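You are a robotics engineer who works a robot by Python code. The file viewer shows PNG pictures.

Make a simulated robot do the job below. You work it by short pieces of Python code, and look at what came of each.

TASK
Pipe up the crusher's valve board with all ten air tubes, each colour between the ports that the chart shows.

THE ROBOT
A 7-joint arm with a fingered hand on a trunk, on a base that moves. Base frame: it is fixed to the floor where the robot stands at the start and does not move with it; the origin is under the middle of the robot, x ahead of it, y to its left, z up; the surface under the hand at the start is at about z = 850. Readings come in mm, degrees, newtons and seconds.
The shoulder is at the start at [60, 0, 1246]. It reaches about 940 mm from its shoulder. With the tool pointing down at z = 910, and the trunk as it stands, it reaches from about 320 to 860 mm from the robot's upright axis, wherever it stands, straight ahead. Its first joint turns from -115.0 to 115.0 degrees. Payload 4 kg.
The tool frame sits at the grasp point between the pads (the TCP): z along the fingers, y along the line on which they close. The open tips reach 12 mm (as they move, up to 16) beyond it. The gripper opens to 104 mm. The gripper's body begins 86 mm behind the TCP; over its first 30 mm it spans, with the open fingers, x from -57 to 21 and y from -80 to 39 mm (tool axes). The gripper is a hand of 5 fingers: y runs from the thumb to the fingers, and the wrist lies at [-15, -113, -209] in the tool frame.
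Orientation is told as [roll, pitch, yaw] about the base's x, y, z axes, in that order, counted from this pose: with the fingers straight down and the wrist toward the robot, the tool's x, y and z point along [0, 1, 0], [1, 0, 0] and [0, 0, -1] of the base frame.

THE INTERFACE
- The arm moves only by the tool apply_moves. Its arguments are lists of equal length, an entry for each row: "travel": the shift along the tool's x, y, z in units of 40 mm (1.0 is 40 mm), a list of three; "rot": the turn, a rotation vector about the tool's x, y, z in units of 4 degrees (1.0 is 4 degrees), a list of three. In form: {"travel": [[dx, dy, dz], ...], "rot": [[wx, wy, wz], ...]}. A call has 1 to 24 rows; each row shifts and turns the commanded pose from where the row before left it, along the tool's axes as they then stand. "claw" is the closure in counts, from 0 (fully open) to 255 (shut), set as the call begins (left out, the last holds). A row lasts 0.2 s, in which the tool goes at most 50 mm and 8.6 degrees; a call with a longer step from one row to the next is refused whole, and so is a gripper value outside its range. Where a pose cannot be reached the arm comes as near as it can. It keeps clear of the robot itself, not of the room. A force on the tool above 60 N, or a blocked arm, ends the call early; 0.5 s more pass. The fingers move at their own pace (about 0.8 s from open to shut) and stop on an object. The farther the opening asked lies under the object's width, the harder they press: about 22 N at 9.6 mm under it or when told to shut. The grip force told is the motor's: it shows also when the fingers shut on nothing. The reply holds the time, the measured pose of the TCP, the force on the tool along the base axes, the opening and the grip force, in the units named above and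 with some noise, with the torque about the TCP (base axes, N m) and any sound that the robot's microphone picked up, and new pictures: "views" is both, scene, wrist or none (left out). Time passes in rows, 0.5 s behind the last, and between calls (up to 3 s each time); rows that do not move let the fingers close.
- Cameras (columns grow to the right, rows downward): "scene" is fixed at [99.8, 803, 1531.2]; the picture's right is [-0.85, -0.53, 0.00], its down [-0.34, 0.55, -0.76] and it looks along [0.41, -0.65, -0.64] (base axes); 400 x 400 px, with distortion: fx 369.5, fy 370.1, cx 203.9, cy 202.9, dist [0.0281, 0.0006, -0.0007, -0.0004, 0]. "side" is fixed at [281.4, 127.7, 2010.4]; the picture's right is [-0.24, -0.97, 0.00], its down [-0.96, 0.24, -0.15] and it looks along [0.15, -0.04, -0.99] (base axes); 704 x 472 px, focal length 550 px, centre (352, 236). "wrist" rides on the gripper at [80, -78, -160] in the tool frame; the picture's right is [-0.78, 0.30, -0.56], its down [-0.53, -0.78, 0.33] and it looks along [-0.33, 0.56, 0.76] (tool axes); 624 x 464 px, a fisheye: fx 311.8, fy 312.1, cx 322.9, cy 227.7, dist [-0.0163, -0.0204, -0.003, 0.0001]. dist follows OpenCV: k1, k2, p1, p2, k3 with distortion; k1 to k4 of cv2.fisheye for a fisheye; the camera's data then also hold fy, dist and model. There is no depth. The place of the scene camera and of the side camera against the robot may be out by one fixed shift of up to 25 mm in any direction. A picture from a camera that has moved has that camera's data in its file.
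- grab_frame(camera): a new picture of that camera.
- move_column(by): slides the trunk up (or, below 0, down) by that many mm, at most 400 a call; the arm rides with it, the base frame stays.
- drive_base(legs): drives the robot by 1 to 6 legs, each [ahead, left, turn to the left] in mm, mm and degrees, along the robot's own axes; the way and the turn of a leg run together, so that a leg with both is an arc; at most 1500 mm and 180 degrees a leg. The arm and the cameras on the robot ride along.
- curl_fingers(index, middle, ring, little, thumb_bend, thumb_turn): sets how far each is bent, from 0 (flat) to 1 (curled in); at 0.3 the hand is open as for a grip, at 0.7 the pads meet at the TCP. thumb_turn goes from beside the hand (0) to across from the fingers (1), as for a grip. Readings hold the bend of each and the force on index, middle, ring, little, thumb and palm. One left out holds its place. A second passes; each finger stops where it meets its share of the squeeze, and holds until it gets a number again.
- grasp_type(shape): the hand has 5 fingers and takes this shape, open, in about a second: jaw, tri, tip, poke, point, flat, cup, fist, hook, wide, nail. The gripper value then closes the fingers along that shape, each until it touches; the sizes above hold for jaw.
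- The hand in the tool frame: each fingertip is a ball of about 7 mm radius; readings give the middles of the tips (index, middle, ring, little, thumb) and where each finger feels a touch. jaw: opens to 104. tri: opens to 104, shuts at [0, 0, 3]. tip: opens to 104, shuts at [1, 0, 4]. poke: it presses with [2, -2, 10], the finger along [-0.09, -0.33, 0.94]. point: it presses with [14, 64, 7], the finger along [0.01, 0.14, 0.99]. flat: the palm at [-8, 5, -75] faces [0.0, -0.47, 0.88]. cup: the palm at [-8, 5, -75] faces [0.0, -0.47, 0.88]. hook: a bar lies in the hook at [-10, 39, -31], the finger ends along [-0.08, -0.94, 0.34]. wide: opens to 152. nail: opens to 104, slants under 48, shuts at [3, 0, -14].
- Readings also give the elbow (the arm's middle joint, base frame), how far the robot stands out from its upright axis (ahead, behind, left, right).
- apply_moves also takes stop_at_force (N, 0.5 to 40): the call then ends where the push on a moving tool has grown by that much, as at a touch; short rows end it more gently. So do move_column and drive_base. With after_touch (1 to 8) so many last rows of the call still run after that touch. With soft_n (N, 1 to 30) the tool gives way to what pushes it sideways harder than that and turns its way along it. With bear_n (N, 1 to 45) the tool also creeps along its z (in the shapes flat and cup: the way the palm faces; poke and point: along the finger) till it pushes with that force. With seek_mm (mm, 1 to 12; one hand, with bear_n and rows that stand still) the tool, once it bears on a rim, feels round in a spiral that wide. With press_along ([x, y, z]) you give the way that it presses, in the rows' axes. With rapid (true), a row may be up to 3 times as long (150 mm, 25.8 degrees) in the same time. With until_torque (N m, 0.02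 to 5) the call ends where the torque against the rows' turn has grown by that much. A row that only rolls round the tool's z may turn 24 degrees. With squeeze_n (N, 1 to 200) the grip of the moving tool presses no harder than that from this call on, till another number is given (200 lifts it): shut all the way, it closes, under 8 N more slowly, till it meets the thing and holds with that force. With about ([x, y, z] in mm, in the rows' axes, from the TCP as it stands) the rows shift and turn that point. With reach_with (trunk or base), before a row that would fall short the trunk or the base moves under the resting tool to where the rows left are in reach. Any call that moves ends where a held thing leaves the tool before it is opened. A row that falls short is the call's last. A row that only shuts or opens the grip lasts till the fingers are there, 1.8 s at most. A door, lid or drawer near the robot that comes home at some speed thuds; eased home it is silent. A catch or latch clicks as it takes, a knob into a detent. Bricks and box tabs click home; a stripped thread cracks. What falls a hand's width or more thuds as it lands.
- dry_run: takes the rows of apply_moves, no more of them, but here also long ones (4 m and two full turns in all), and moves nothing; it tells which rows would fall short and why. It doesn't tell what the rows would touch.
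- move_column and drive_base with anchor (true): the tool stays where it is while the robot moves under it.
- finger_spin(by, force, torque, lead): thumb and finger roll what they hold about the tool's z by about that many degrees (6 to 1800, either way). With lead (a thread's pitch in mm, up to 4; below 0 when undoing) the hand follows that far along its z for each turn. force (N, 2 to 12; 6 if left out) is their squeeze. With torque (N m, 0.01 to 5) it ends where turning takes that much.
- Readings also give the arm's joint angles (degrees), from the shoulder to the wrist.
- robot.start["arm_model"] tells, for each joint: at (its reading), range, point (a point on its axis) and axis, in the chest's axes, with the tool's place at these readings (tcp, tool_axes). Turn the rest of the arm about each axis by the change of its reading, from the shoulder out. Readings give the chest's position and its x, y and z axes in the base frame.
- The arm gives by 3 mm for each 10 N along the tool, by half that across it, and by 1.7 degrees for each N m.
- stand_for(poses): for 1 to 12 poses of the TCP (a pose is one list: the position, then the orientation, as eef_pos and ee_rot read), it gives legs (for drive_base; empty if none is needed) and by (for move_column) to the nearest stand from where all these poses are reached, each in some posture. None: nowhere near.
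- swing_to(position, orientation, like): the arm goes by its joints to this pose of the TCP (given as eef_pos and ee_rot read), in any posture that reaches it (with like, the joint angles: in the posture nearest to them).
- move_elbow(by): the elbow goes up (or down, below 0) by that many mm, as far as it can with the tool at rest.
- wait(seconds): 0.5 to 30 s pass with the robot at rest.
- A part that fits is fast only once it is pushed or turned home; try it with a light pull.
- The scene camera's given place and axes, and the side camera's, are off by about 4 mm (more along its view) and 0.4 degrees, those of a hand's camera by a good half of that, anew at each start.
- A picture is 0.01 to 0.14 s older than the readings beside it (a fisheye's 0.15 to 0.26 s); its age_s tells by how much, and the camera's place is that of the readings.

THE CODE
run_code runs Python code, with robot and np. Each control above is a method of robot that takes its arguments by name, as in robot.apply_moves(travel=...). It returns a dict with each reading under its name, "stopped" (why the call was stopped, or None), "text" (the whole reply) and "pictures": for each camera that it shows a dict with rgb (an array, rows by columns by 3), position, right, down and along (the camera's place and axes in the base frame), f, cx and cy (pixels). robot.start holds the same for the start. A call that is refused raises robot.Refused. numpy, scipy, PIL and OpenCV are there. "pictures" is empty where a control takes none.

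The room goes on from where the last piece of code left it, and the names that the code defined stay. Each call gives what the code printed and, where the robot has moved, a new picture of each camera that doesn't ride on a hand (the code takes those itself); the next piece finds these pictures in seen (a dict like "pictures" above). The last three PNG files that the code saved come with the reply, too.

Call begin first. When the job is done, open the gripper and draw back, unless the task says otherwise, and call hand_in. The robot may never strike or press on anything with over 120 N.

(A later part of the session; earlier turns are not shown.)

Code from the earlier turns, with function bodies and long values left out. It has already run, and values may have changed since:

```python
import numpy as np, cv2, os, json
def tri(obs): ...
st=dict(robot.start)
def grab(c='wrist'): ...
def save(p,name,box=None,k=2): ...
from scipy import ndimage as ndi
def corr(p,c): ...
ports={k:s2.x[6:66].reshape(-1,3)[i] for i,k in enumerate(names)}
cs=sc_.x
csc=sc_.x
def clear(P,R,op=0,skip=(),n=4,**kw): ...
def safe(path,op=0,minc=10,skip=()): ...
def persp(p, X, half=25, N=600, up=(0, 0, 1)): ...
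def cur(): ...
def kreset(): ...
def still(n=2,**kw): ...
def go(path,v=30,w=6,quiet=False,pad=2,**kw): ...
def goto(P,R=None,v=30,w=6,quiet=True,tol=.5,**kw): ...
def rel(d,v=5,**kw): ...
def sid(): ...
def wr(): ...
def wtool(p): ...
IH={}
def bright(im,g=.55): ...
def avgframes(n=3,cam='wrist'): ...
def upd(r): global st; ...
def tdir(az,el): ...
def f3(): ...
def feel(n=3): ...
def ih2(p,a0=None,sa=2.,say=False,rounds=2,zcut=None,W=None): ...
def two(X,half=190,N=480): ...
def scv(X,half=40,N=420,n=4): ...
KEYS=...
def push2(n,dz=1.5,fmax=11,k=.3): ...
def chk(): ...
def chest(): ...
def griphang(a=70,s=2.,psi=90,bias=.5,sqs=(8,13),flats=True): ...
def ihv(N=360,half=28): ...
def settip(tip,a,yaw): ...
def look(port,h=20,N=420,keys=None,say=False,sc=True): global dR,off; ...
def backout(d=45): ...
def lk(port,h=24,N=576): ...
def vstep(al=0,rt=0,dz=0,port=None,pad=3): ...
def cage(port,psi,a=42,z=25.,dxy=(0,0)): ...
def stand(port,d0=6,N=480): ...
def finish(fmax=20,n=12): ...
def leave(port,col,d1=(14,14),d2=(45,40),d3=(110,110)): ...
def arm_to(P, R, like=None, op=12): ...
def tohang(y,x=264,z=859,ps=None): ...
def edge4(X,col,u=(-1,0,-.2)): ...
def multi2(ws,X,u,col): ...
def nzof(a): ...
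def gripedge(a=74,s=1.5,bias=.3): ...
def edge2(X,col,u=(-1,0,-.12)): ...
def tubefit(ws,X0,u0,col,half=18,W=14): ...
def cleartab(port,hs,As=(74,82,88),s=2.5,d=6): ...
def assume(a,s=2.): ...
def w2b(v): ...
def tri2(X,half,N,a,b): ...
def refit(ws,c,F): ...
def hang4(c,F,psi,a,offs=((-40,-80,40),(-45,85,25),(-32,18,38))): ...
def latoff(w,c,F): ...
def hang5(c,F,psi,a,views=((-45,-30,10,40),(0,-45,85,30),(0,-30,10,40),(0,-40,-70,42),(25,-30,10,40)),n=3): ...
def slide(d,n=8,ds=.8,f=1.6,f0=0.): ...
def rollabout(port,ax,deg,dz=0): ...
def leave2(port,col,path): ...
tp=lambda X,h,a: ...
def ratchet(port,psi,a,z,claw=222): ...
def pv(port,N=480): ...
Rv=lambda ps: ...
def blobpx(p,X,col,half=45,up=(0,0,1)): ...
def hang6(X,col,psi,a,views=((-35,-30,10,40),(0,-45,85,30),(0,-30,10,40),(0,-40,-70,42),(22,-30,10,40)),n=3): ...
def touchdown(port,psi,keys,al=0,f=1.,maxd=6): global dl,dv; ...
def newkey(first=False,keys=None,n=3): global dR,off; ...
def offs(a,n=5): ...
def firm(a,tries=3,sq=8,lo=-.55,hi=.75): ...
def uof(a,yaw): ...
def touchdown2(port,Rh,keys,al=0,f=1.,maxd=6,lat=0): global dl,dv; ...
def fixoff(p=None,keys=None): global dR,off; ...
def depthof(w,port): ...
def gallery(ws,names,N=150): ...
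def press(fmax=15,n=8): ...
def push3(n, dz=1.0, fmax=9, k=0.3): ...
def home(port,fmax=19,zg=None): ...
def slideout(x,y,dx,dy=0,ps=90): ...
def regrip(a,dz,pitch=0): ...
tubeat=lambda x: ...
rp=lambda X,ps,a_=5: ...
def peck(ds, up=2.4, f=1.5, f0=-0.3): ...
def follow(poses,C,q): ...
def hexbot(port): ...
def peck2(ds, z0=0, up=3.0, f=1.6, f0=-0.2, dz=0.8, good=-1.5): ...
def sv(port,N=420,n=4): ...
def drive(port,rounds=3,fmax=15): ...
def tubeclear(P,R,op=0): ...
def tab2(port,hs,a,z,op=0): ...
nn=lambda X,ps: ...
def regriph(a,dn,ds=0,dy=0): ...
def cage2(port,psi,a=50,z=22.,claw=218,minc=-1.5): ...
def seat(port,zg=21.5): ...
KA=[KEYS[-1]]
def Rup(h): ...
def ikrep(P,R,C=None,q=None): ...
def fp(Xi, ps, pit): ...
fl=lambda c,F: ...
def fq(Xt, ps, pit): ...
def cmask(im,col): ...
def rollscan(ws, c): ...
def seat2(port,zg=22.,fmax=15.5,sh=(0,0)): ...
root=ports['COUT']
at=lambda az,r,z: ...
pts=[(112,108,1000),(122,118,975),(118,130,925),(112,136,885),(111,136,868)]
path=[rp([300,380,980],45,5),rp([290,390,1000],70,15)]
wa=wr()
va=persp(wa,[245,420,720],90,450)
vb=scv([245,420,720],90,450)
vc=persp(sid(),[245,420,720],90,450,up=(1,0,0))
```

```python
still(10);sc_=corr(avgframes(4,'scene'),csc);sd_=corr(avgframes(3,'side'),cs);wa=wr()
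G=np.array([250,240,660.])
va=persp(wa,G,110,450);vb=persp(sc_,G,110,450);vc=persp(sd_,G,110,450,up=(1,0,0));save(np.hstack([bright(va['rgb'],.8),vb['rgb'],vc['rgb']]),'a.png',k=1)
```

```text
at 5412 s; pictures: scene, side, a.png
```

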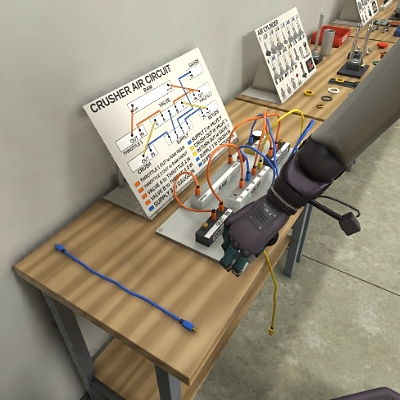

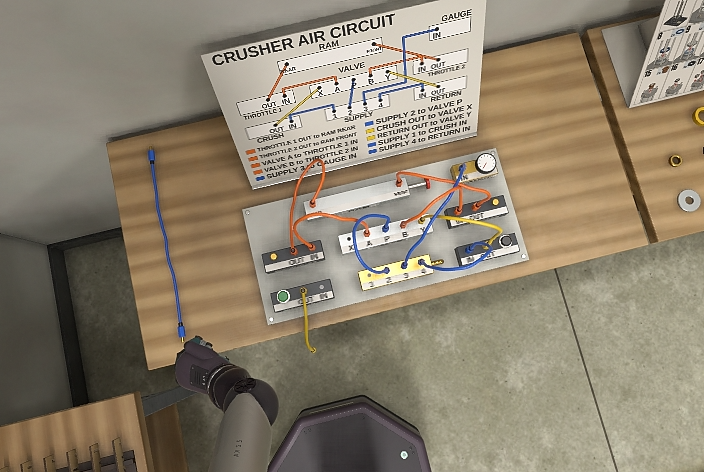

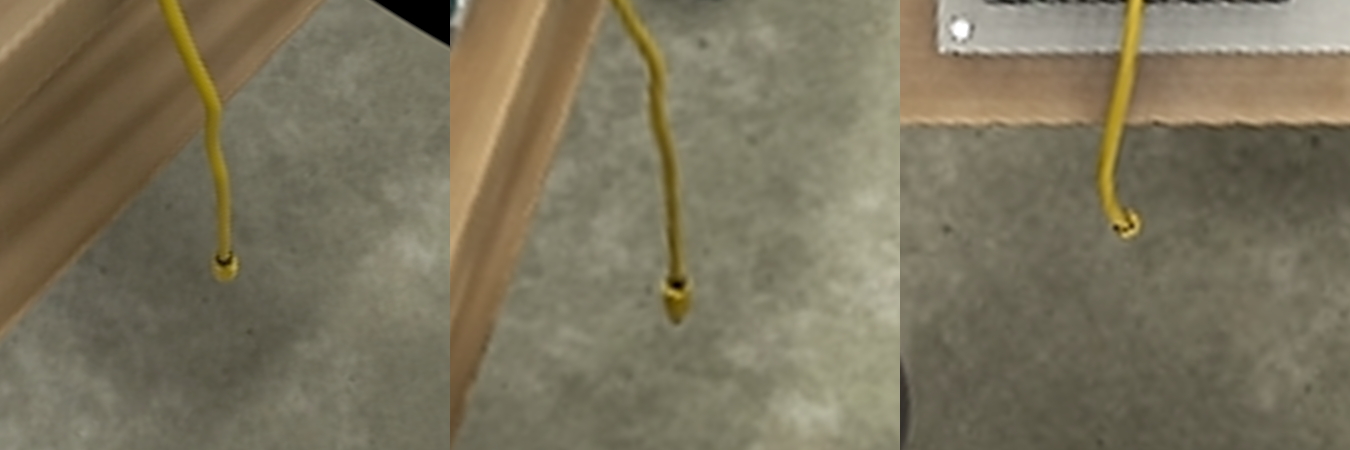

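```python
Xh,er=tri([(va,[225,268]),(vb,[227,300]),(vc,[226,224])]);print(Xh,er)
def wob(X,col,n=10):
    o=[]
    for i in range(n):
        still(1);w=wr();v=persp(w,X,30,120);m=cmask(v['rgb'],col);d=ndi.distance_transform_edt(m);yy,xx=np.where(d>=d.max()*.7);o.append([xx.mean()/2-30,yy.mean()/2-30])
    return np.round(o,1).tolist()
print(wob(Xh,'y'))
for cz in (1130,1080,1030):
    P,R=rp(Xh,95,82);print(cz,ikrep(P,R,C=[-205,263,cz],q=[32,106,13,117,-65,-80,-128]),clear(P,R,op=8,n=3))
print(st['trunk travel left (down, up)'],chest()[0])
```

```text
[247.7 243.7 596.9] [1.843300191449753, 0.09777001699102889, 1.886527246718909]
[[0.6, -5.8], [0.5, -5.5], [0.4, -8.6], [0.6, -0.8], [0.5, -3.8], [0.8, -1.3], [0.7, -4.1], [0.4, -7.9], [0.5, -4.9], [0.7, -1.5]]
1130 (39, [53, 116, 11, 77, -96, -72, -97], [45, 13, 976]) [(112.9, 'thumb', 'P_COUT'), (121.6, 'mid', 'P_COUT'), (123.8, 'index', 'P_COUT')]
1080 (45, [55, 108, 12, 88, -96, -70, -100], [45, -8, 969]) [(112.9, 'thumb', 'P_COUT'), (121.6, 'mid', 'P_COUT'), (123.8, 'index', 'P_COUT')]
1030 (47, [57, 101, 13, 98, -95, -68, -103], [44, -23, 963]) [(112.9, 'thumb', 'P_COUT'), (121.6, 'mid', 'P_COUT'), (123.8, 'index', 'P_COUT')]
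[-822.0, 168.0] [-204.6  263.5 1241.4]
at 5415 s; pictures: scene, side
```

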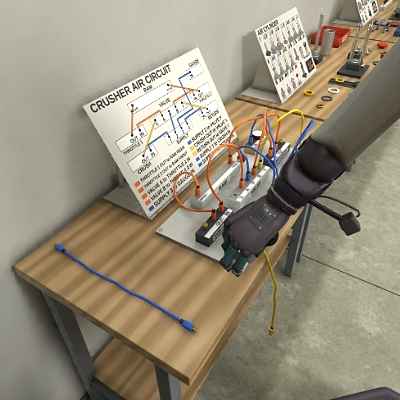

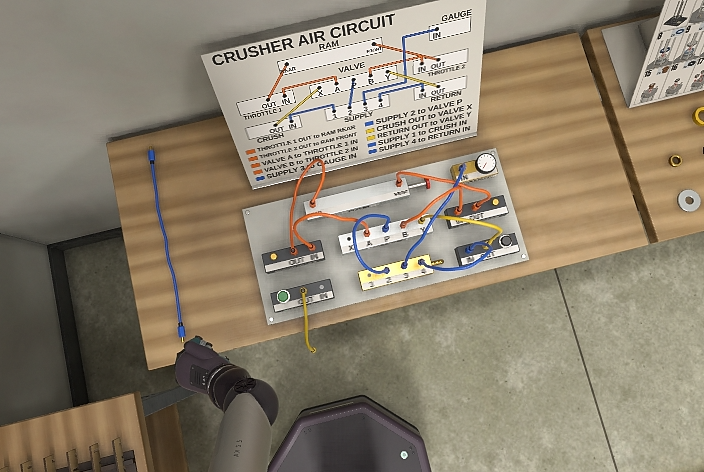

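```python
Xh=np.array([248,241,597.])
P2,R2=rp([230,398,1000],95,76)
ok=arm_to(P2,R2,like=[31.,71,25,138,-51,-73,-118])
if ok:
    path=[rp([190,370,960],95,76),rp([165,320,880],95,76),rp([165,270,790],95,76)]
    if safe(path,op=12,minc=20):
        go(path,v=25,quiet=True);upd(robot.move_column(by=-140));kreset();still(2)
    print(st['joint angles'],st['elbow'],chest()[0],st['eef_pos'])
    print(wob(Xh,'y',6));w=wr();save(bright(w['rgb'],.7),'a.png',k=1.3)
```

```text
q [31.0, 72.0, 25.0, 137.0, -51.0, -74.0, -118.0]
[40.9, 101.9, -2.5, 107.6, -80.1, -85.4, -110.9] [109.7, 38.9, 1020.4] [-206.2  262.9 1093.6] [160.4, 270.0, 652.3]
[[-2.2, -5.3], [-2.1, -5.1], [-2.1, -5.2], [-2.1, -5.2], [-2.1, -5.1], [-2.2, -5.4]]
at 5427 s; pictures: scene, side, a.png
```

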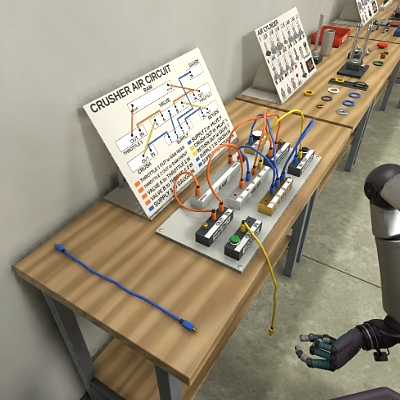

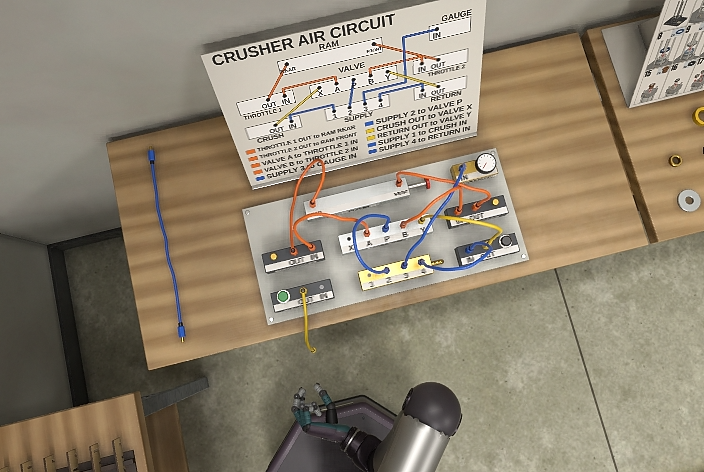

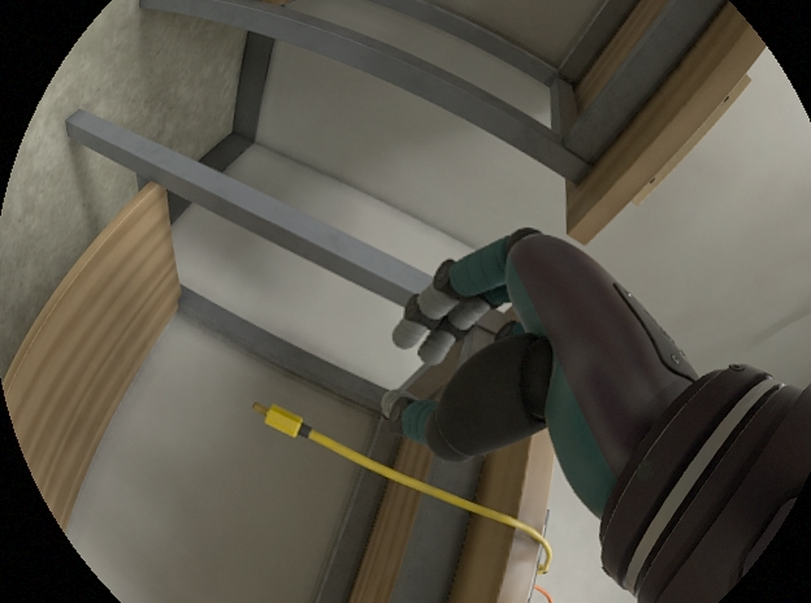

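```python
Xh=np.array([248,243,602.])
ims=hang6(Xh,'y',95,78,views=((-35,-38,10,40),(0,-50,85,30),(0,-38,10,40),(0,-48,-70,42),(22,-38,10,40)))
if ims is not None:
    print(IH['ec'],IH['eF'][:,2],rollscan(IH['ws'],IH['ec']));save(np.hstack(ims),'a.png',k=1)
```

```text
multi [249.4 243.6 601.3] u [  -1.4   -0.3 -100. ] px [0.9 0.3 0.3 0.4 0.4] rolls [8. 9. 8. 8. 9.] e [0.08, 0.09, 0.08, 0.07, 0.09]
refit [249.4 243.6 601.3] [  -1.6   -0.4 -100. ] [0.9 0.3 0.3 0.4 0.5] [0.08, 0.09, 0.08, 0.07, 0.1]
flats az 21.75959688714987
[249.4 243.6 601.3] [-0. -0. -1.] (18, [18, 19, 15, 27, 33])
at 5444 s; pictures: scene, side, a.png
```

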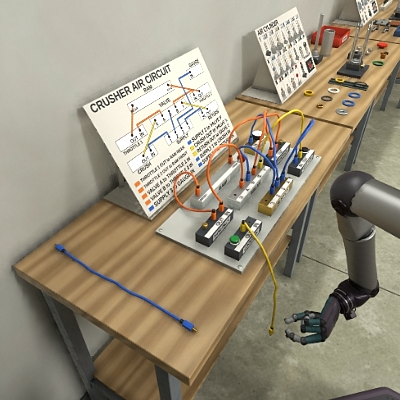

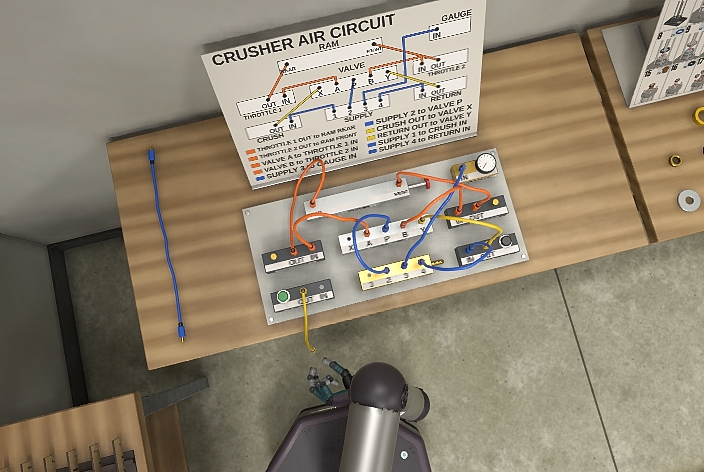

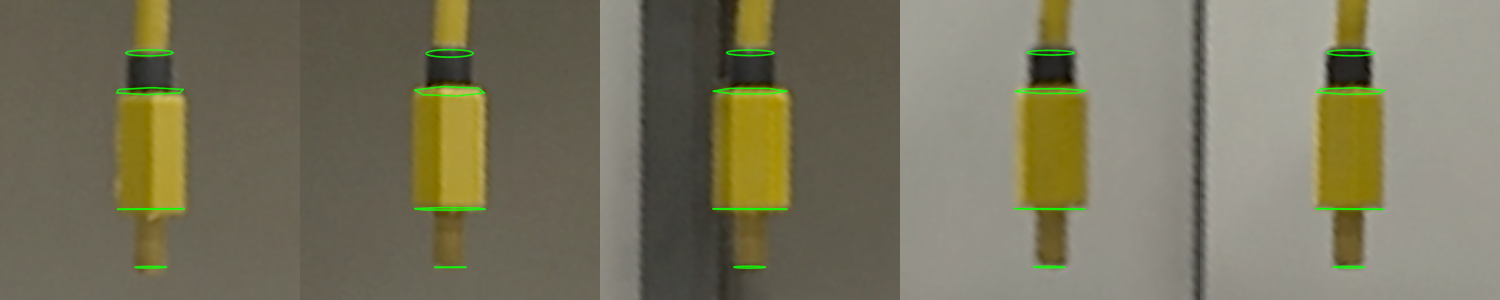

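```python
def pinchit(a,psi,s=1.6,bias=.25):
    ims=griphang(a,s=s,psi=psi,bias=bias,sqs=())
    if ims is None: return
    m,Ff=offs(a)
    if np.isfinite(m) and abs(m)<1.2: still(3,squeeze_n=5);m,Ff=offs(a,3);still(3,squeeze_n=6.5);m,Ff=offs(a,5);f3();ih2(avgframes(2),a,3.);ims.append(ihv())
    save(np.hstack(ims),'a.png',k=1.2)
pinchit(82,81)
```

```text
[(114.6, 'thumb', 'P_COUT'), (115.8, 'mid', 'P_COUT')] [-81.2   0.3  81.8]
a 82.5 yaw -1.2 s 0.1 c [-0.2 -1.3  3.9] tip [21.4 -1.7  6.8] e 0.30
feel [-0.4 -2.4  1.6] [1.8 1.2 3. ]
bend [0.67, 0.67, 0.65] ff [1.8, 1.2, 3.0] tips [[9.2, 9.6, 4.5], [-7.9, 10.9, 4.2], [0.2, -15.6, 2.4]] ['touch: [[8.3, 4.4, 3.8], [-8.8, 5.2, 1.6], -, -, [0.2, -8.2, 4.3]]'] F [0.7, 1.2, -0.8]
a 83.3 yaw -4.0 s 1.0 c [ 0.7 -1.5  3.9] tip [22.3 -3.   6.4] e 0.37
offs [-0.2 -2.   1.8] mean 0.33 [1.8 1.2 2.9] [10.5, 10.2, -15.0]
offs [ 0.3 -1.7  0.6] mean -0.08 [2.6 1.9 4.6] [10.4, 10.2, -14.2]
offs [ 0.3 -3.4  1.9] mean 0.19 [3.6 2.3 6.1] [9.6, 9.8, -14.3]
bend [0.67, 0.68, 0.64] ff [3.6, 2.3, 6.1] tips [[9.0, 9.6, 3.9], [-8.9, 9.8, 4.3], [0.7, -14.3, 1.3]] ['touch: [[8.3, 5.3, 4.1], [-9.6, 5.7, 1.0], -, -, [0.2, -8.4, 3.2]]'] F [0.0, 0.0, -0.7]
a 82.4 yaw -3.7 s 0.7 c [ 0.4 -1.2  3.8] tip [22.  -2.6  6.7] e 0.27
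at 5457 s; pictures: scene, side, a.png
```

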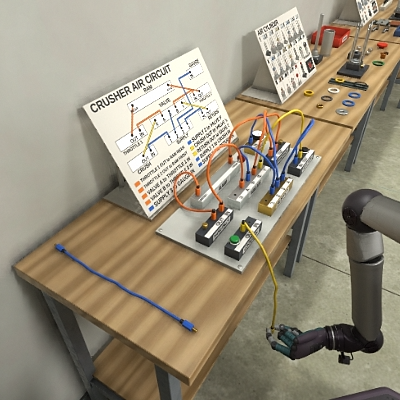

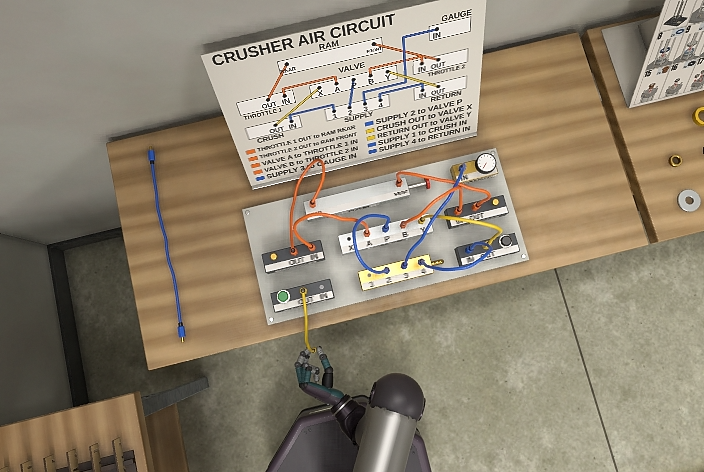

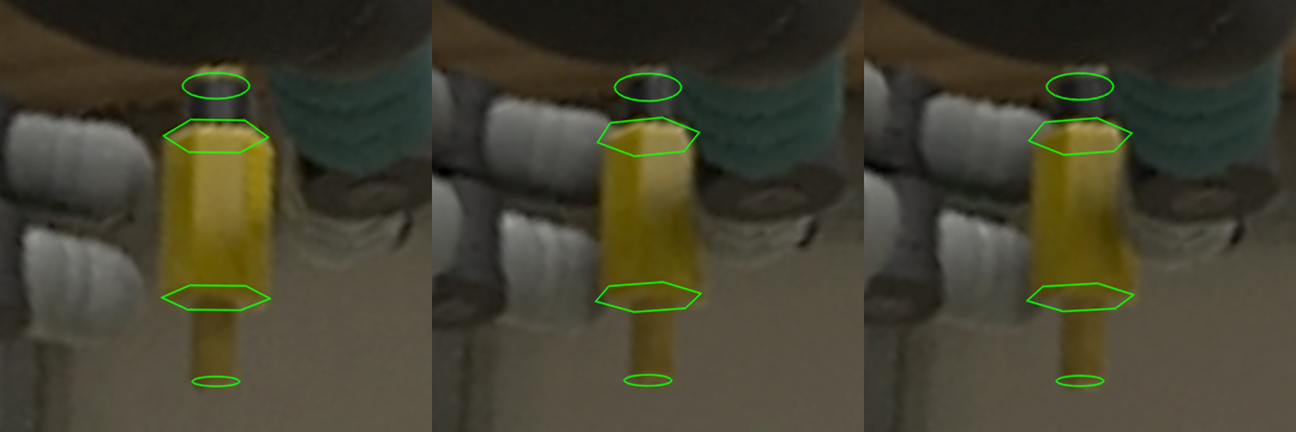

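```python
offs(82,5)
path=[tp([225,243,640],171,82),tp([195,243,700],171,82)]
if safe(path,op=0,minc=15):
    go(path,v=8,w=3,quiet=True);m,Ff=offs(82,4)
chk();ih2(avgframes(2),82,3.);save(np.hstack([ihv(450),scv([280,230,780],190,450)['rgb'],bright(persp(wr(),[250,235,800],150,450)['rgb'],.7)]),'a.png',k=1)
```

```text
offs [ 0.2 -3.2  1.8] mean 0.14 [3.6 2.3 6.1] [9.6, 9.8, -14.3]
offs [ 0.1 -2.3  0.4] mean -0.34 [3.3 2.2 5.7] [9.6, 9.8, -13.8]
ff [3.5, 2.0, 5.8] tips [[9.0, 9.6, 3.9], [-8.9, 9.8, 4.3], [1.3, -13.8, 2.2]] F [-0.1  0.5 -0.1] q [38.0, 99.0, -1.0, 114.0, -67.0, -98.0, -115.0]
a 81.3 yaw -6.6 s 1.2 c [ 0.9 -1.8  3.7] tip [22.3 -4.3  6.9] e 0.13
at 5462 s; pictures: scene, side, a.png
```

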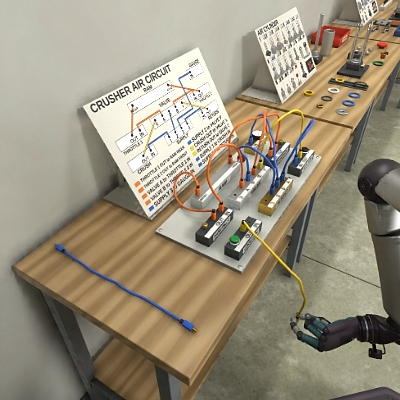

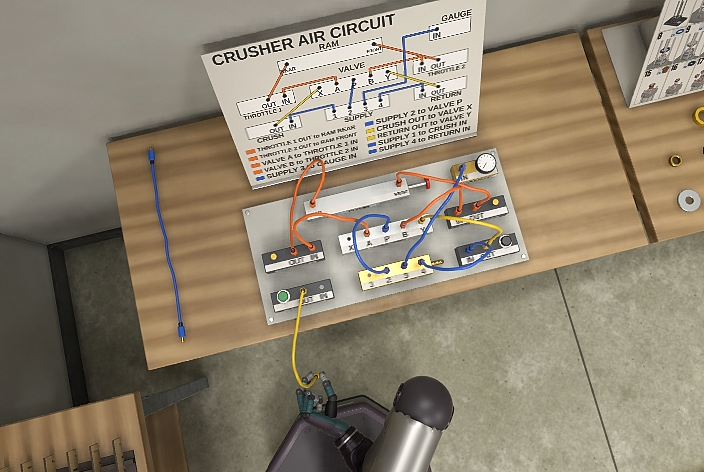

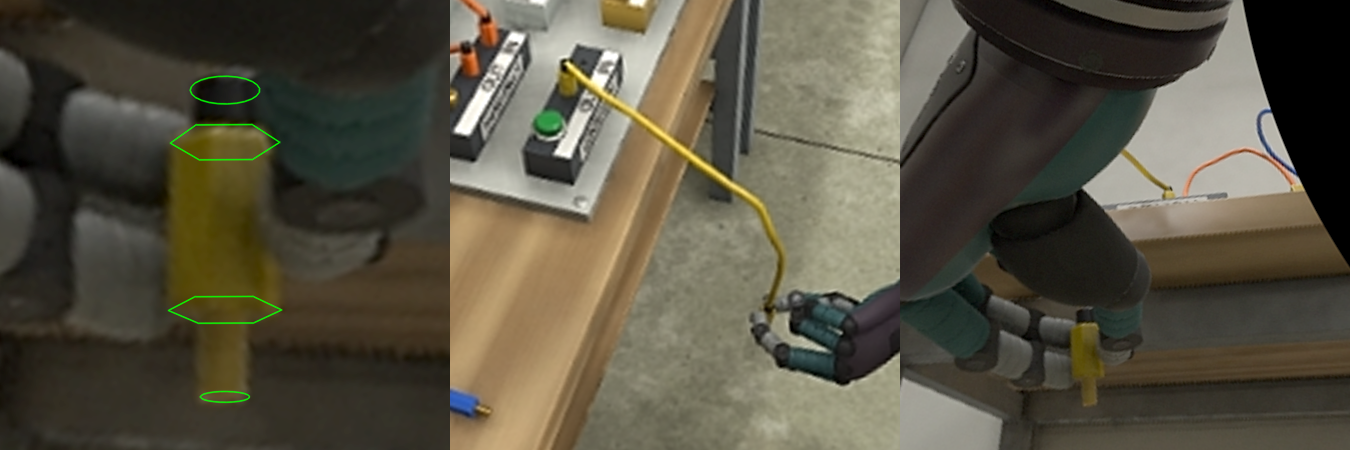

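```python
go([tp([170,243,705],171,82)],v=8,quiet=True)
upd(robot.move_column(by=80));kreset();still(1);m,Ff=offs(82,2);i1=scv([280,230,880],190,450)['rgb']
upd(robot.move_column(by=70));kreset();still(2);m,Ff=offs(82,3);chk();print(cur()[0],chest()[0])
save(np.hstack([i1,two([280,230,900],190,450)]),'a.png',k=1)
```

```text
offs [ 0.  -2.3  1.1] mean -0.02 [3.5 2.3 5.8] [9.6, 9.8, -13.8]
offs [ 0.1 -2.3  1.3] mean 0.11 [3.6 2.  5.6] [9.9, 10.2, -13.6]
ff [3.6, 1.9, 5.7] tips [[8.9, 9.9, 3.5], [-8.0, 10.2, 4.5], [-0.1, -13.6, 1.5]] F [-0.1  0.1  0.2] q [43.0, 100.0, -2.0, 117.0, -72.0, -97.0, -120.0]
[164.5 242.9 855. ] [-206.   261.  1239.1]
at 5469 s; pictures: scene, side, a.png
```

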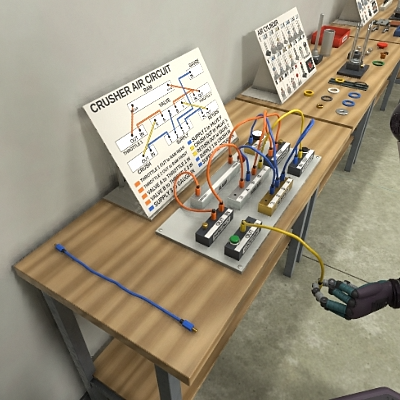

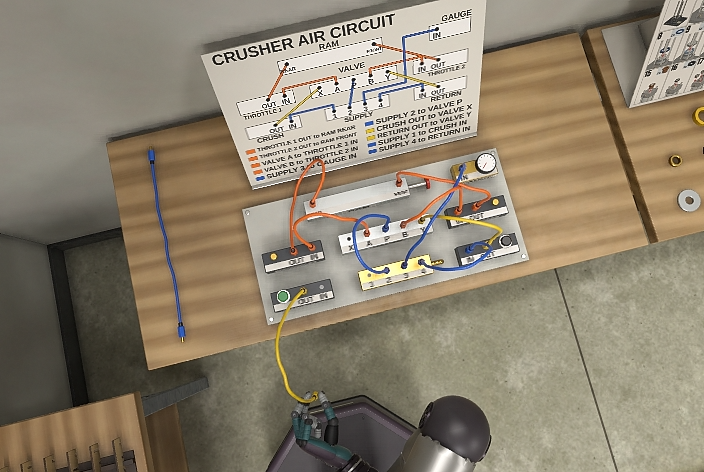

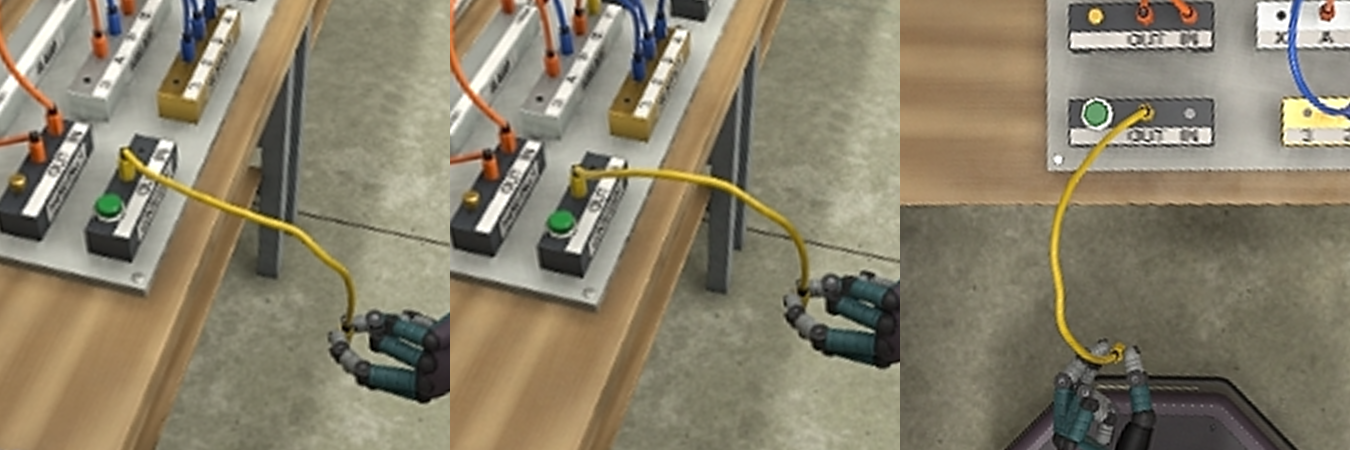

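```python
path=[tp([205,230,925],168,82),tp([255,195,970],163,82),tp([320,155,975],158,82)]
if safe(path,op=0,minc=15):
    go(path[:2],v=11,w=3,quiet=True);m,Ff=offs(82,2)
    if np.isfinite(m) and abs(m)<1.3: go(path[2:],v=11,w=3,quiet=True);m,Ff=offs(82,3)
chk();save(two([380,160,980],170,560),'a.png',k=1);save(bright(grab()['rgb'],.8),'b.png',k=1)
```

```text
offs [-0.8 -2.6  2.1] mean 0.19 [3.6 2.  5.5] [9.9, 10.2, -13.6]
offs [-0.2 -2.6  2.4] mean 0.49 [3.6 1.9 5.5] [9.9, 10.2, -13.6]
ff [3.6, 1.9, 5.5] tips [[8.9, 9.9, 3.5], [-8.0, 10.2, 4.5], [-0.1, -13.6, 1.5]] F [ 0.4 -0.5 -0. ] q [42.0, 70.0, 11.0, 121.0, -51.0, -82.0, -100.0]
at 5475 s; pictures: scene, side, a.png, b.png
```

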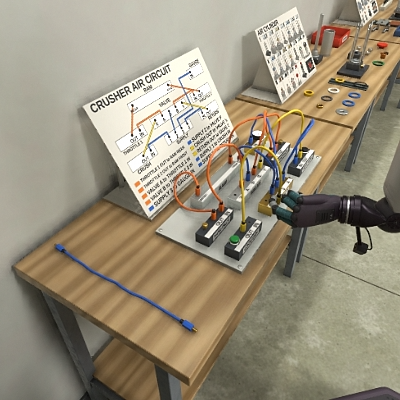

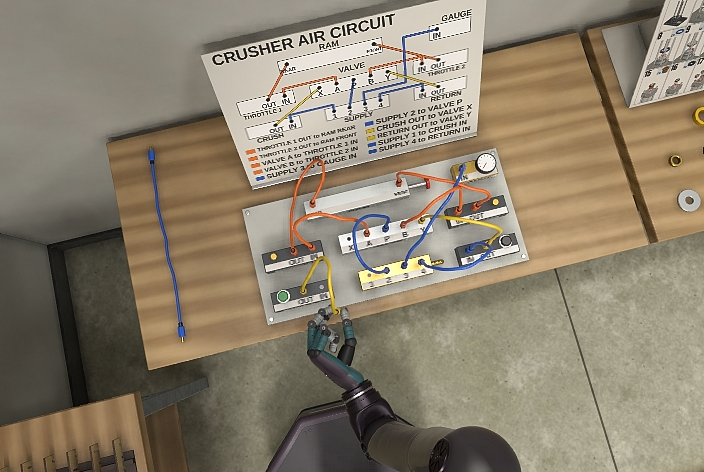

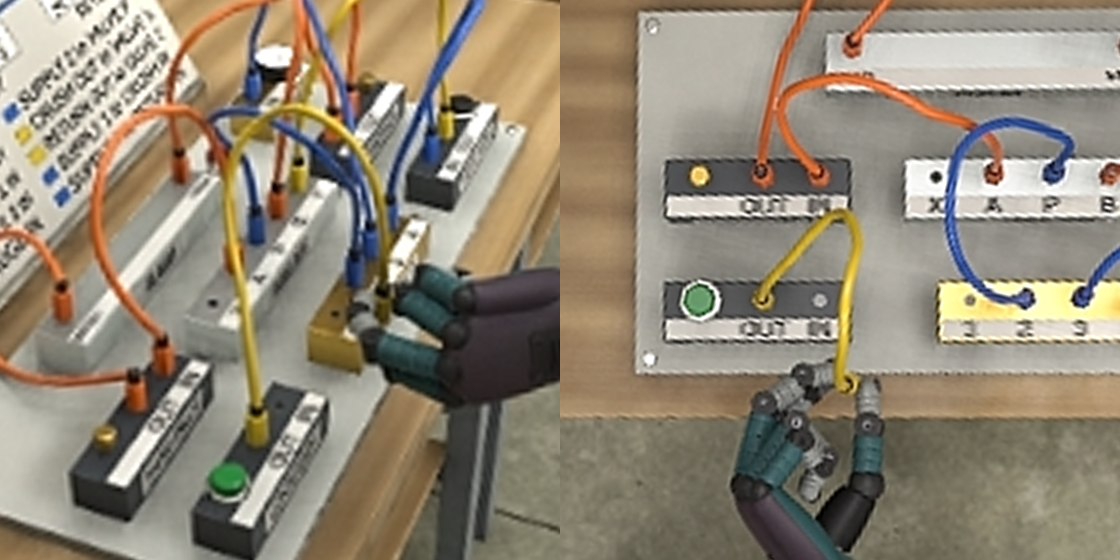

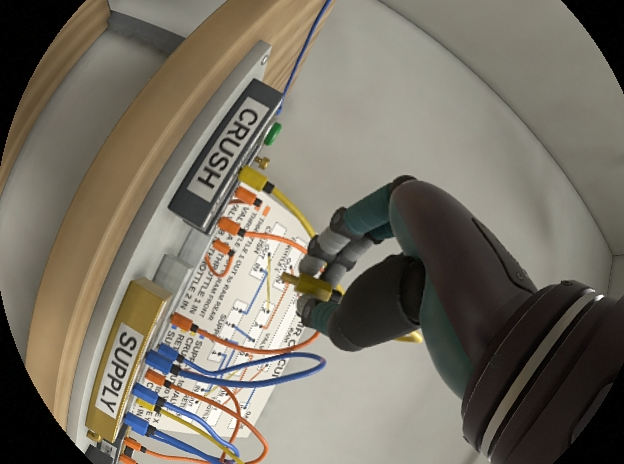

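```python
tab2('X',range(140,180,5),82,17)
KEYSET=KA[1:4];off=np.zeros(3);dR=np.eye(3)
path=[tp([390,132,962],155,82),tp([438,108,940],154,82)]
if safe(path,op=0,minc=8):
    go(path[:1],v=10,w=3,quiet=True);goto(*path[1],v=8,w=3);im=newkey(keys=KA[1:4]);KX=KA[1:4]+[KEYS[-1]];print(off)
offs(82,4);ih2(avgframes(3),82,2.);i2=ihv(N=464);chk()
save(np.hstack([im,i2,bright(persp(wtool(IH['p']),IH['c'],28,464,up=-IH['u'])['rgb'],.7)]),'a.png',k=1);save(two([420,130,960],130,560),'b.png',k=1)
```

```text
X 82 17 140: 2 ind/valve, 57 thu | 145: 2 ind/valve, 52 thu | 150: 2 ind/valve, 46 thu | 155: 2 ind/valve, 41 thu | 160: 2 ind/valve, 37 thu | 165: 2 ind/valve, 32 thu | 170: 2 ind/valve, 26 thu | 175: 2 ind/valve, 20 pal
rloc [-1.6  1.8 -0. ] [0.22, -0.25, 0.25] n 134 near 112 med px 0.10
[-1.6  1.8 -0. ]
offs [-0.7 -0.5  1.7] mean 0.53 [2.5 2.4 4.9] [9.9, 9.3, -14.3]
a 77.0 yaw -3.6 s 1.3 c [ 1.  -3.   3.5] tip [22.2 -4.3  8.4] e 0.35
ff [2.5, 2.4, 4.9] tips [[8.9, 9.9, 3.5], [-9.8, 9.3, 3.7], [-0.1, -14.3, 2.6]] F [-0.3  0.4 -0.4] q [38.0, 77.0, 14.0, 98.0, -46.0, -70.0, -90.0]
at 5481 s; pictures: scene, side, a.png, b.png
```

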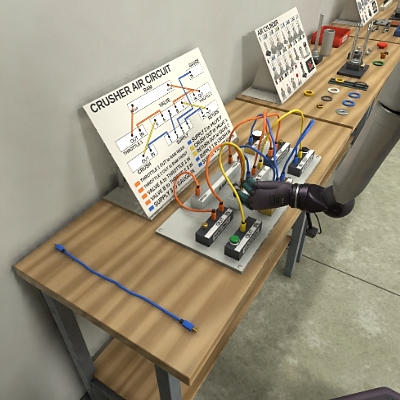

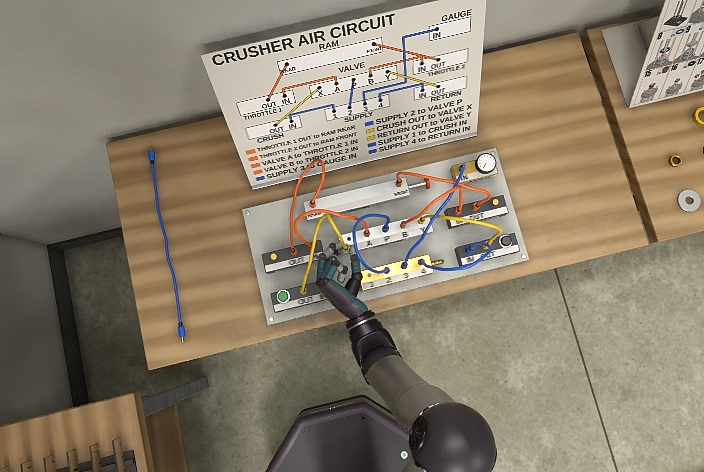

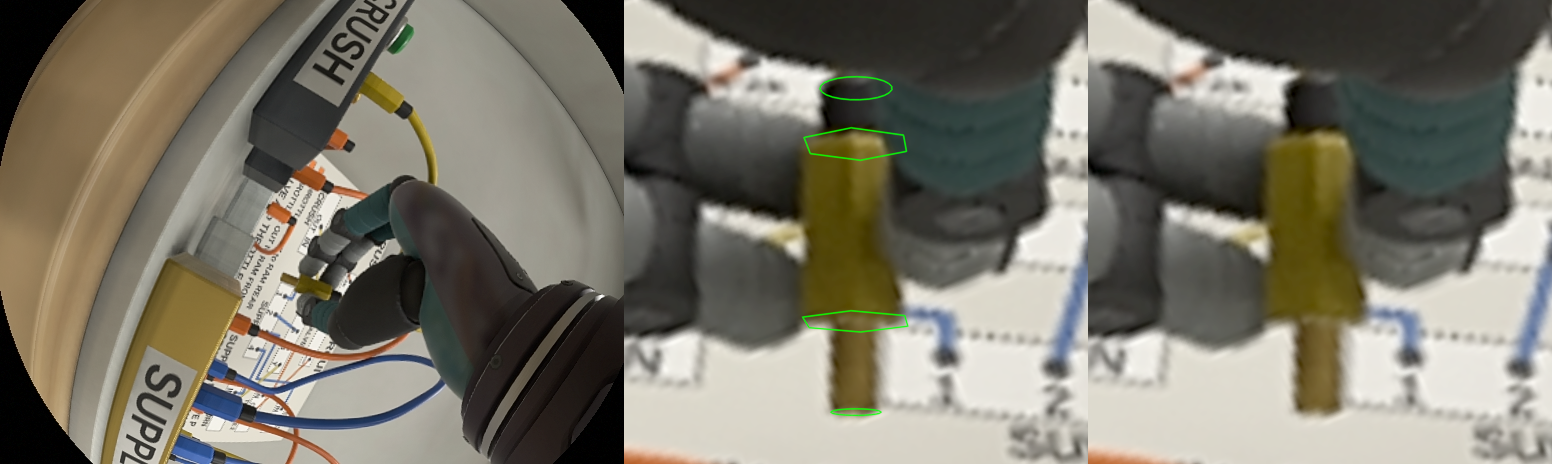

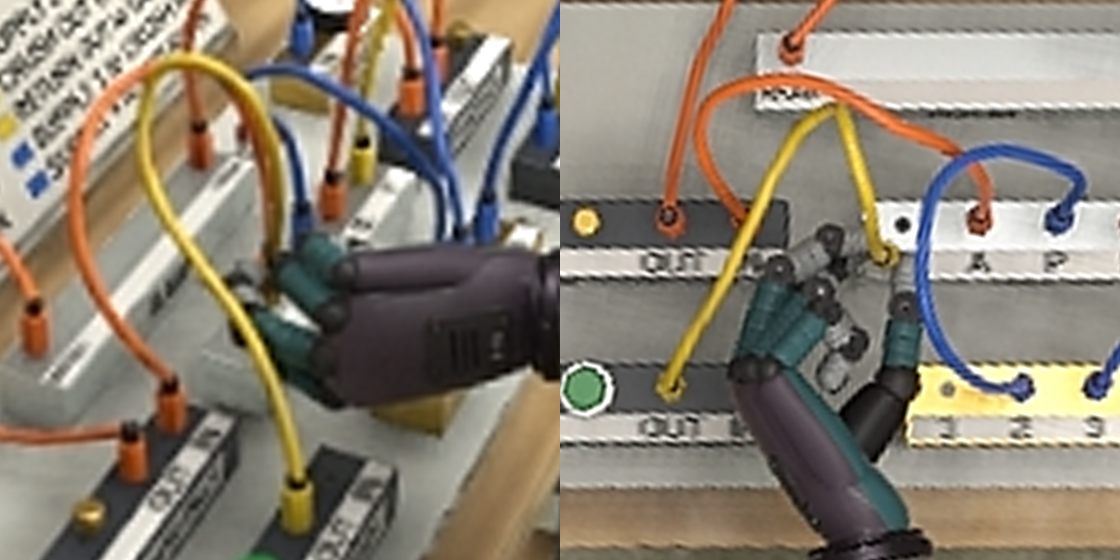

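```python
settip([22.6,-4.8,7.1],80.5,-4.9);KEYSET=KX
Rh=Rup(152);print(clear(ports['X']-Rh@IH['tip']+[0,0,-7],Rh,n=4,skip=('X',)))
Pm=ports['X']+[-3,2,14]-Rh@IH['tip']-off
if safe([(Pm,Rh)],op=0,minc=3):
    go([(Pm,Rh)],v=6,w=2,quiet=True)
    r=touchdown2('X',Rh,KEYSET,al=.2,f=1.5,maxd=5.5)
    if r: 
        im2=look('X',h=35,keys=KEYSET,sc=False,say=True);save(np.hstack([r[1],im2,sv('X')]),'a.png',k=1);chk()
```

```text
[(1.9, 'index', 'valve'), (7.7, 'index', 't1'), (8.1, 'thumb', 'valve'), (8.7, 'thumb', 'supply')]
tip-port [ 0.6 -0.9  4.4] tilt [-0.4  0. ] F [ 0.3 -0.  -0.2]
lowered 2.8 [0.4, 0.1, 0.5, 2.4] [-0.7  0.4  1.9]
rloc [-1.3  1.1  0.7] [0.16, 0.04, 0.22] n 96 near 92 med px 0.09
tip-port [-0.1  0.3 -1.1] tilt [-0.3 -0. ] F [-0.7  0.4  1.9]
ff [2.7, 3.1, 5.8] tips [[9.0, 8.6, 3.6], [-9.8, 9.3, 3.7], [0.3, -13.3, 2.7]] F [-0.7  0.4  1.9] q [38.0, 82.0, 16.0, 90.0, -45.0, -68.0, -86.0]
at 5488 s; pictures: scene, side, a.png
```

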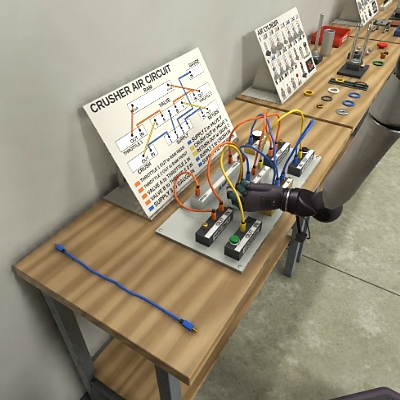

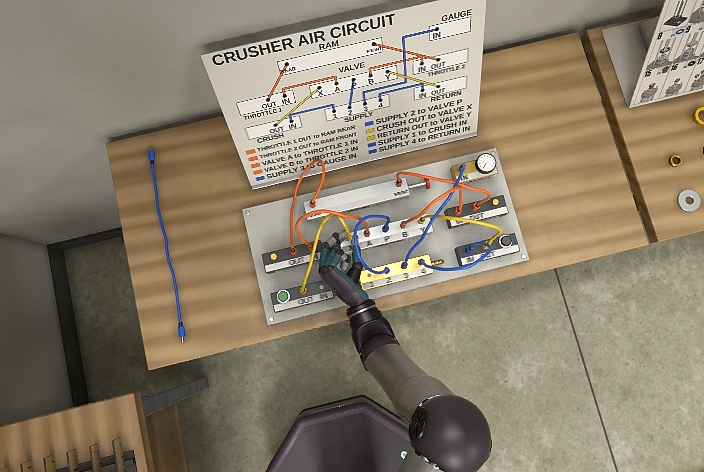

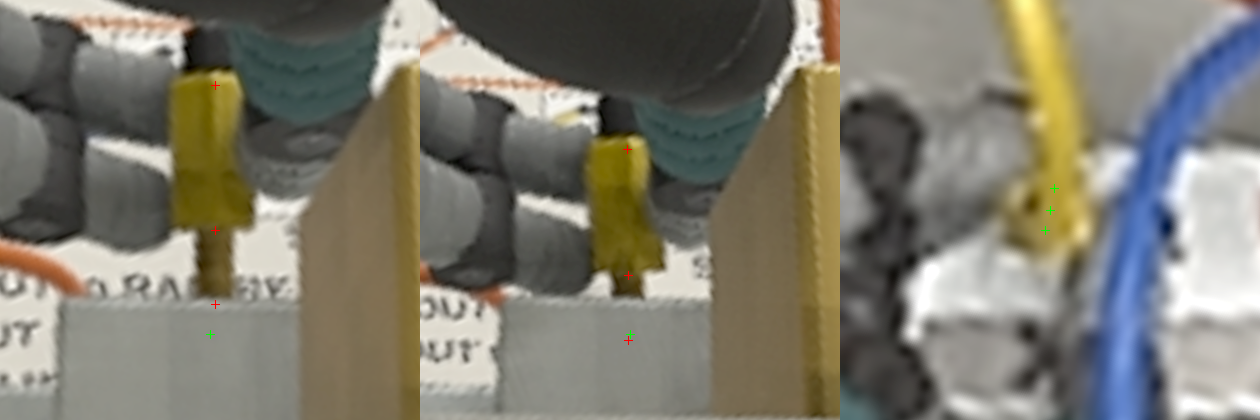

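```python
still(2,squeeze_n=9)
push2(3,.9,5.5,k=0.)
im2=look('X',h=35,keys=KEYSET,sc=False,say=True);f3()
save(np.hstack([im2,sv('X')]),'a.png',k=1)
```

```text
0.9 [-0.2  0.2  0.8] [3.8, 1.4, 5.4]  | 1.8 [-0.1 -0.1  0.1] [5.1, 2.2, 6.4]  | 2.7 [-0.4  0.2 -0.1] [4.6, 2.4, 6.0]  | 
rloc [-1.4  0.3  0.3] [0.2, 0.13, 0.19] n 95 near 94 med px 0.09
tip-port [-0.6 -0.3 -4.2] tilt [-0.5  0. ] F [-0.4  0.2 -0.1]
bend [0.67, 0.7, 0.67] ff [4.6, 2.4, 6.0] tips [[9.5, 9.1, 4.8], [-8.9, 5.3, 2.4], [-0.4, -12.4, 3.1]] ['touch: [[6.9, 6.1, 4.5], [-5.9, 2.2, 0.7], -, -, [0.5, -6.1, 2.1]]'] F [-0.3, 0.4, -0.7]
at 5493 s; pictures: scene, side, a.png
```

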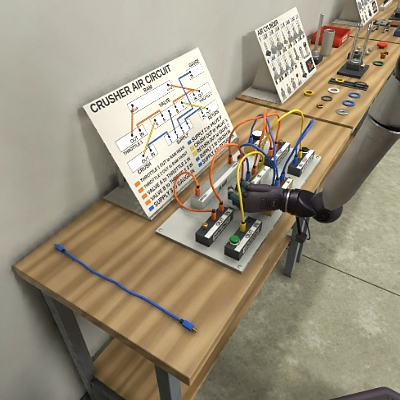

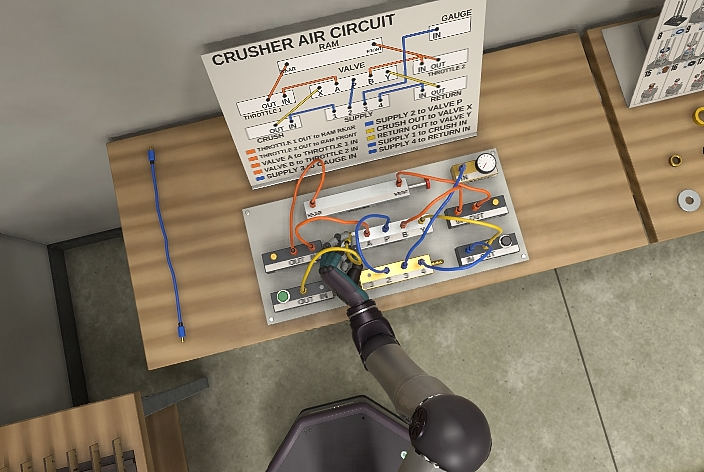

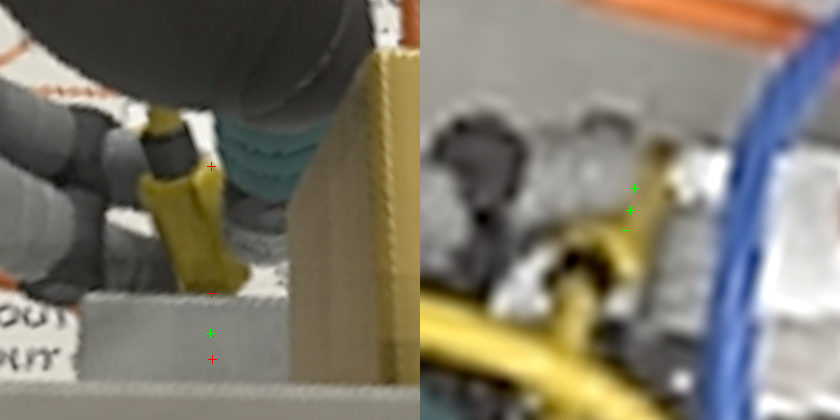

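```python
rel([0,0,8],v=3,quiet=True,squeeze_n=7);O,Ff=feel(4);print(O,Ff);f3()
p=avgframes(3);settip([15,-9,19],50,-18);ih2(p,None,rounds=4);i2=ihv(N=500)
save(np.hstack([i2,bright(persp(wtool(IH['p']),IH['c'],28,500,up=-IH['u'])['rgb'],.7),sv('X',500)]),'a.png',k=1)
```

```text
[[-1.4 -5.   0.1]
 [ 2.9 -3.6 -1.4]
 [ 1.9  5.4 -0.3]] [4.4 2.  5.5]
bend [0.67, 0.7, 0.67] ff [4.4, 1.9, 5.5] tips [[9.5, 9.1, 4.8], [-8.9, 5.3, 2.4], [-0.7, -12.5, 2.4]] ['touch: [[8.5, 4.7, 4.6], [-6.3, 2.1, 0.9], -, -, [0.8, -7.4, 1.8]]'] F [-0.1, -0.2, 0.3]
a 42.5 yaw -21.1 s 0.7 c [ 0.1 -2.7  3.4] tip [ 13.9 -10.6  18.4] e 0.87
at 5495 s; pictures: scene, side, a.png
```

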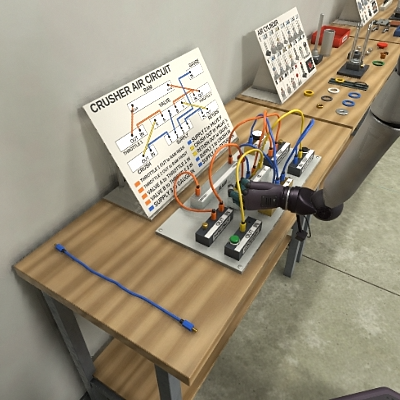

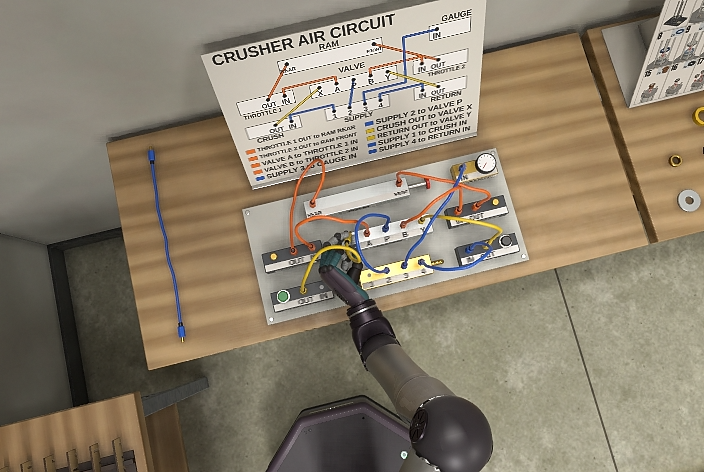

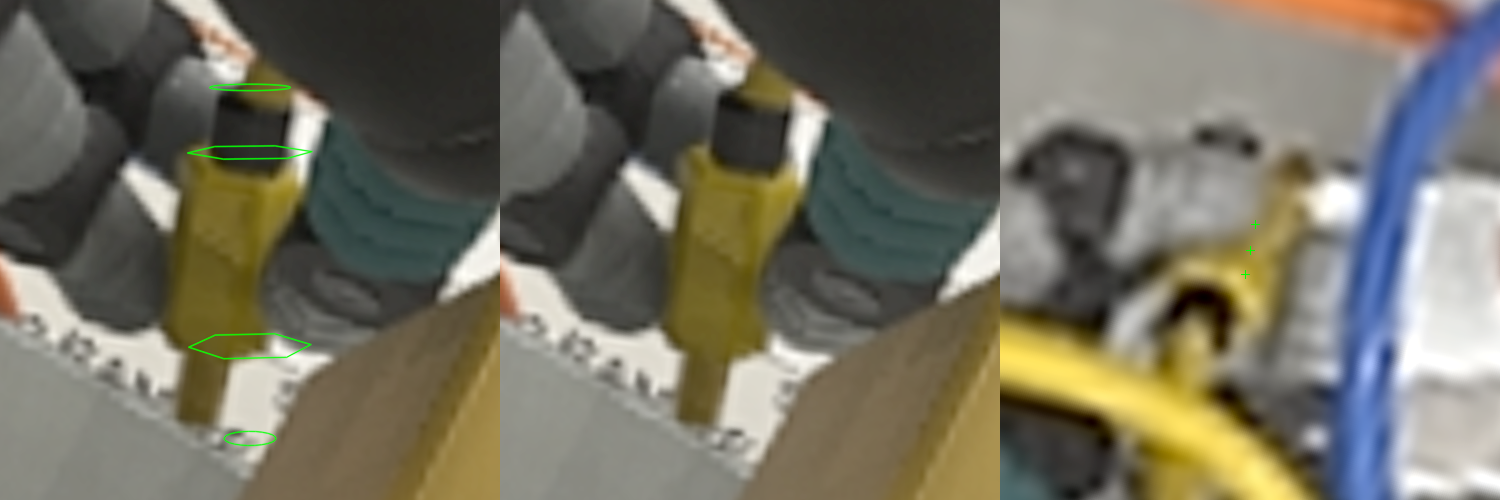

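```python
w=fixoff(p);Pw,Rw=cur()[0]+off,dR@cur()[1]
vt=persp(wtool(IH['p']),IH['c'],28,500,up=-IH['u'])
vw=dict(vt);vw.update(position=Pw+Rw@vt['position'],right=Rw@vt['right'],down=Rw@vt['down'],along=Rw@vt['along'])
vs=persp(corr(avgframes(4,'side'),cs),ports['X']+[0,0,20],30,500,up=(1,0,0))
T_,e1=tri([(vw,[199,427]),(vs,[297,165])]);B_,e2=tri([(vw,[252,100]),(vs,[198,312])])
tt=Rw.T@(T_-Pw);bt=Rw.T@(B_-Pw);u=(tt-bt)/np.linalg.norm(tt-bt);print(tt,bt,np.linalg.norm(tt-bt),e1,e2,'a',np.degrees(np.arctan2(u[0],u[2])),'yaw',np.degrees(np.arcsin(u[1])),T_-ports['X'])
settip(tt,np.degrees(np.arctan2(u[0],u[2])),np.degrees(np.arcsin(u[1])));IH['p']=p;IH['e']=0;i1=ihv(N=500)
ih2(p,IH['a'],3.,rounds=3);i2=ihv(N=500);save(np.hstack([i1,i2]),'a.png',k=1)
```

```text
rloc [-0.8  0.7  0.1] [0.21, 0.04, 0.19] n 100 near 93 med px 0.09
[15.3 -3.8 19.9] [ -8.8   0.5 -11. ] 39.35839781168256 [2.840969895074926, 2.70998494365336] [9.079935165454907, 8.318561177806052] a 37.93949793573839 yaw -6.290071502423062 [12.2 -6.4  8.3]
a 37.9 yaw -6.3 s 0.7 c [ 1.9 -1.4  2.8] tip [15.3 -3.8 19.9] e 0.00
a 36.1 yaw -5.6 s 1.6 c [0.7 0.2 5.1] tip [13.5 -2.  22.6] e 0.44
at 5495 s; pictures: a.png
```

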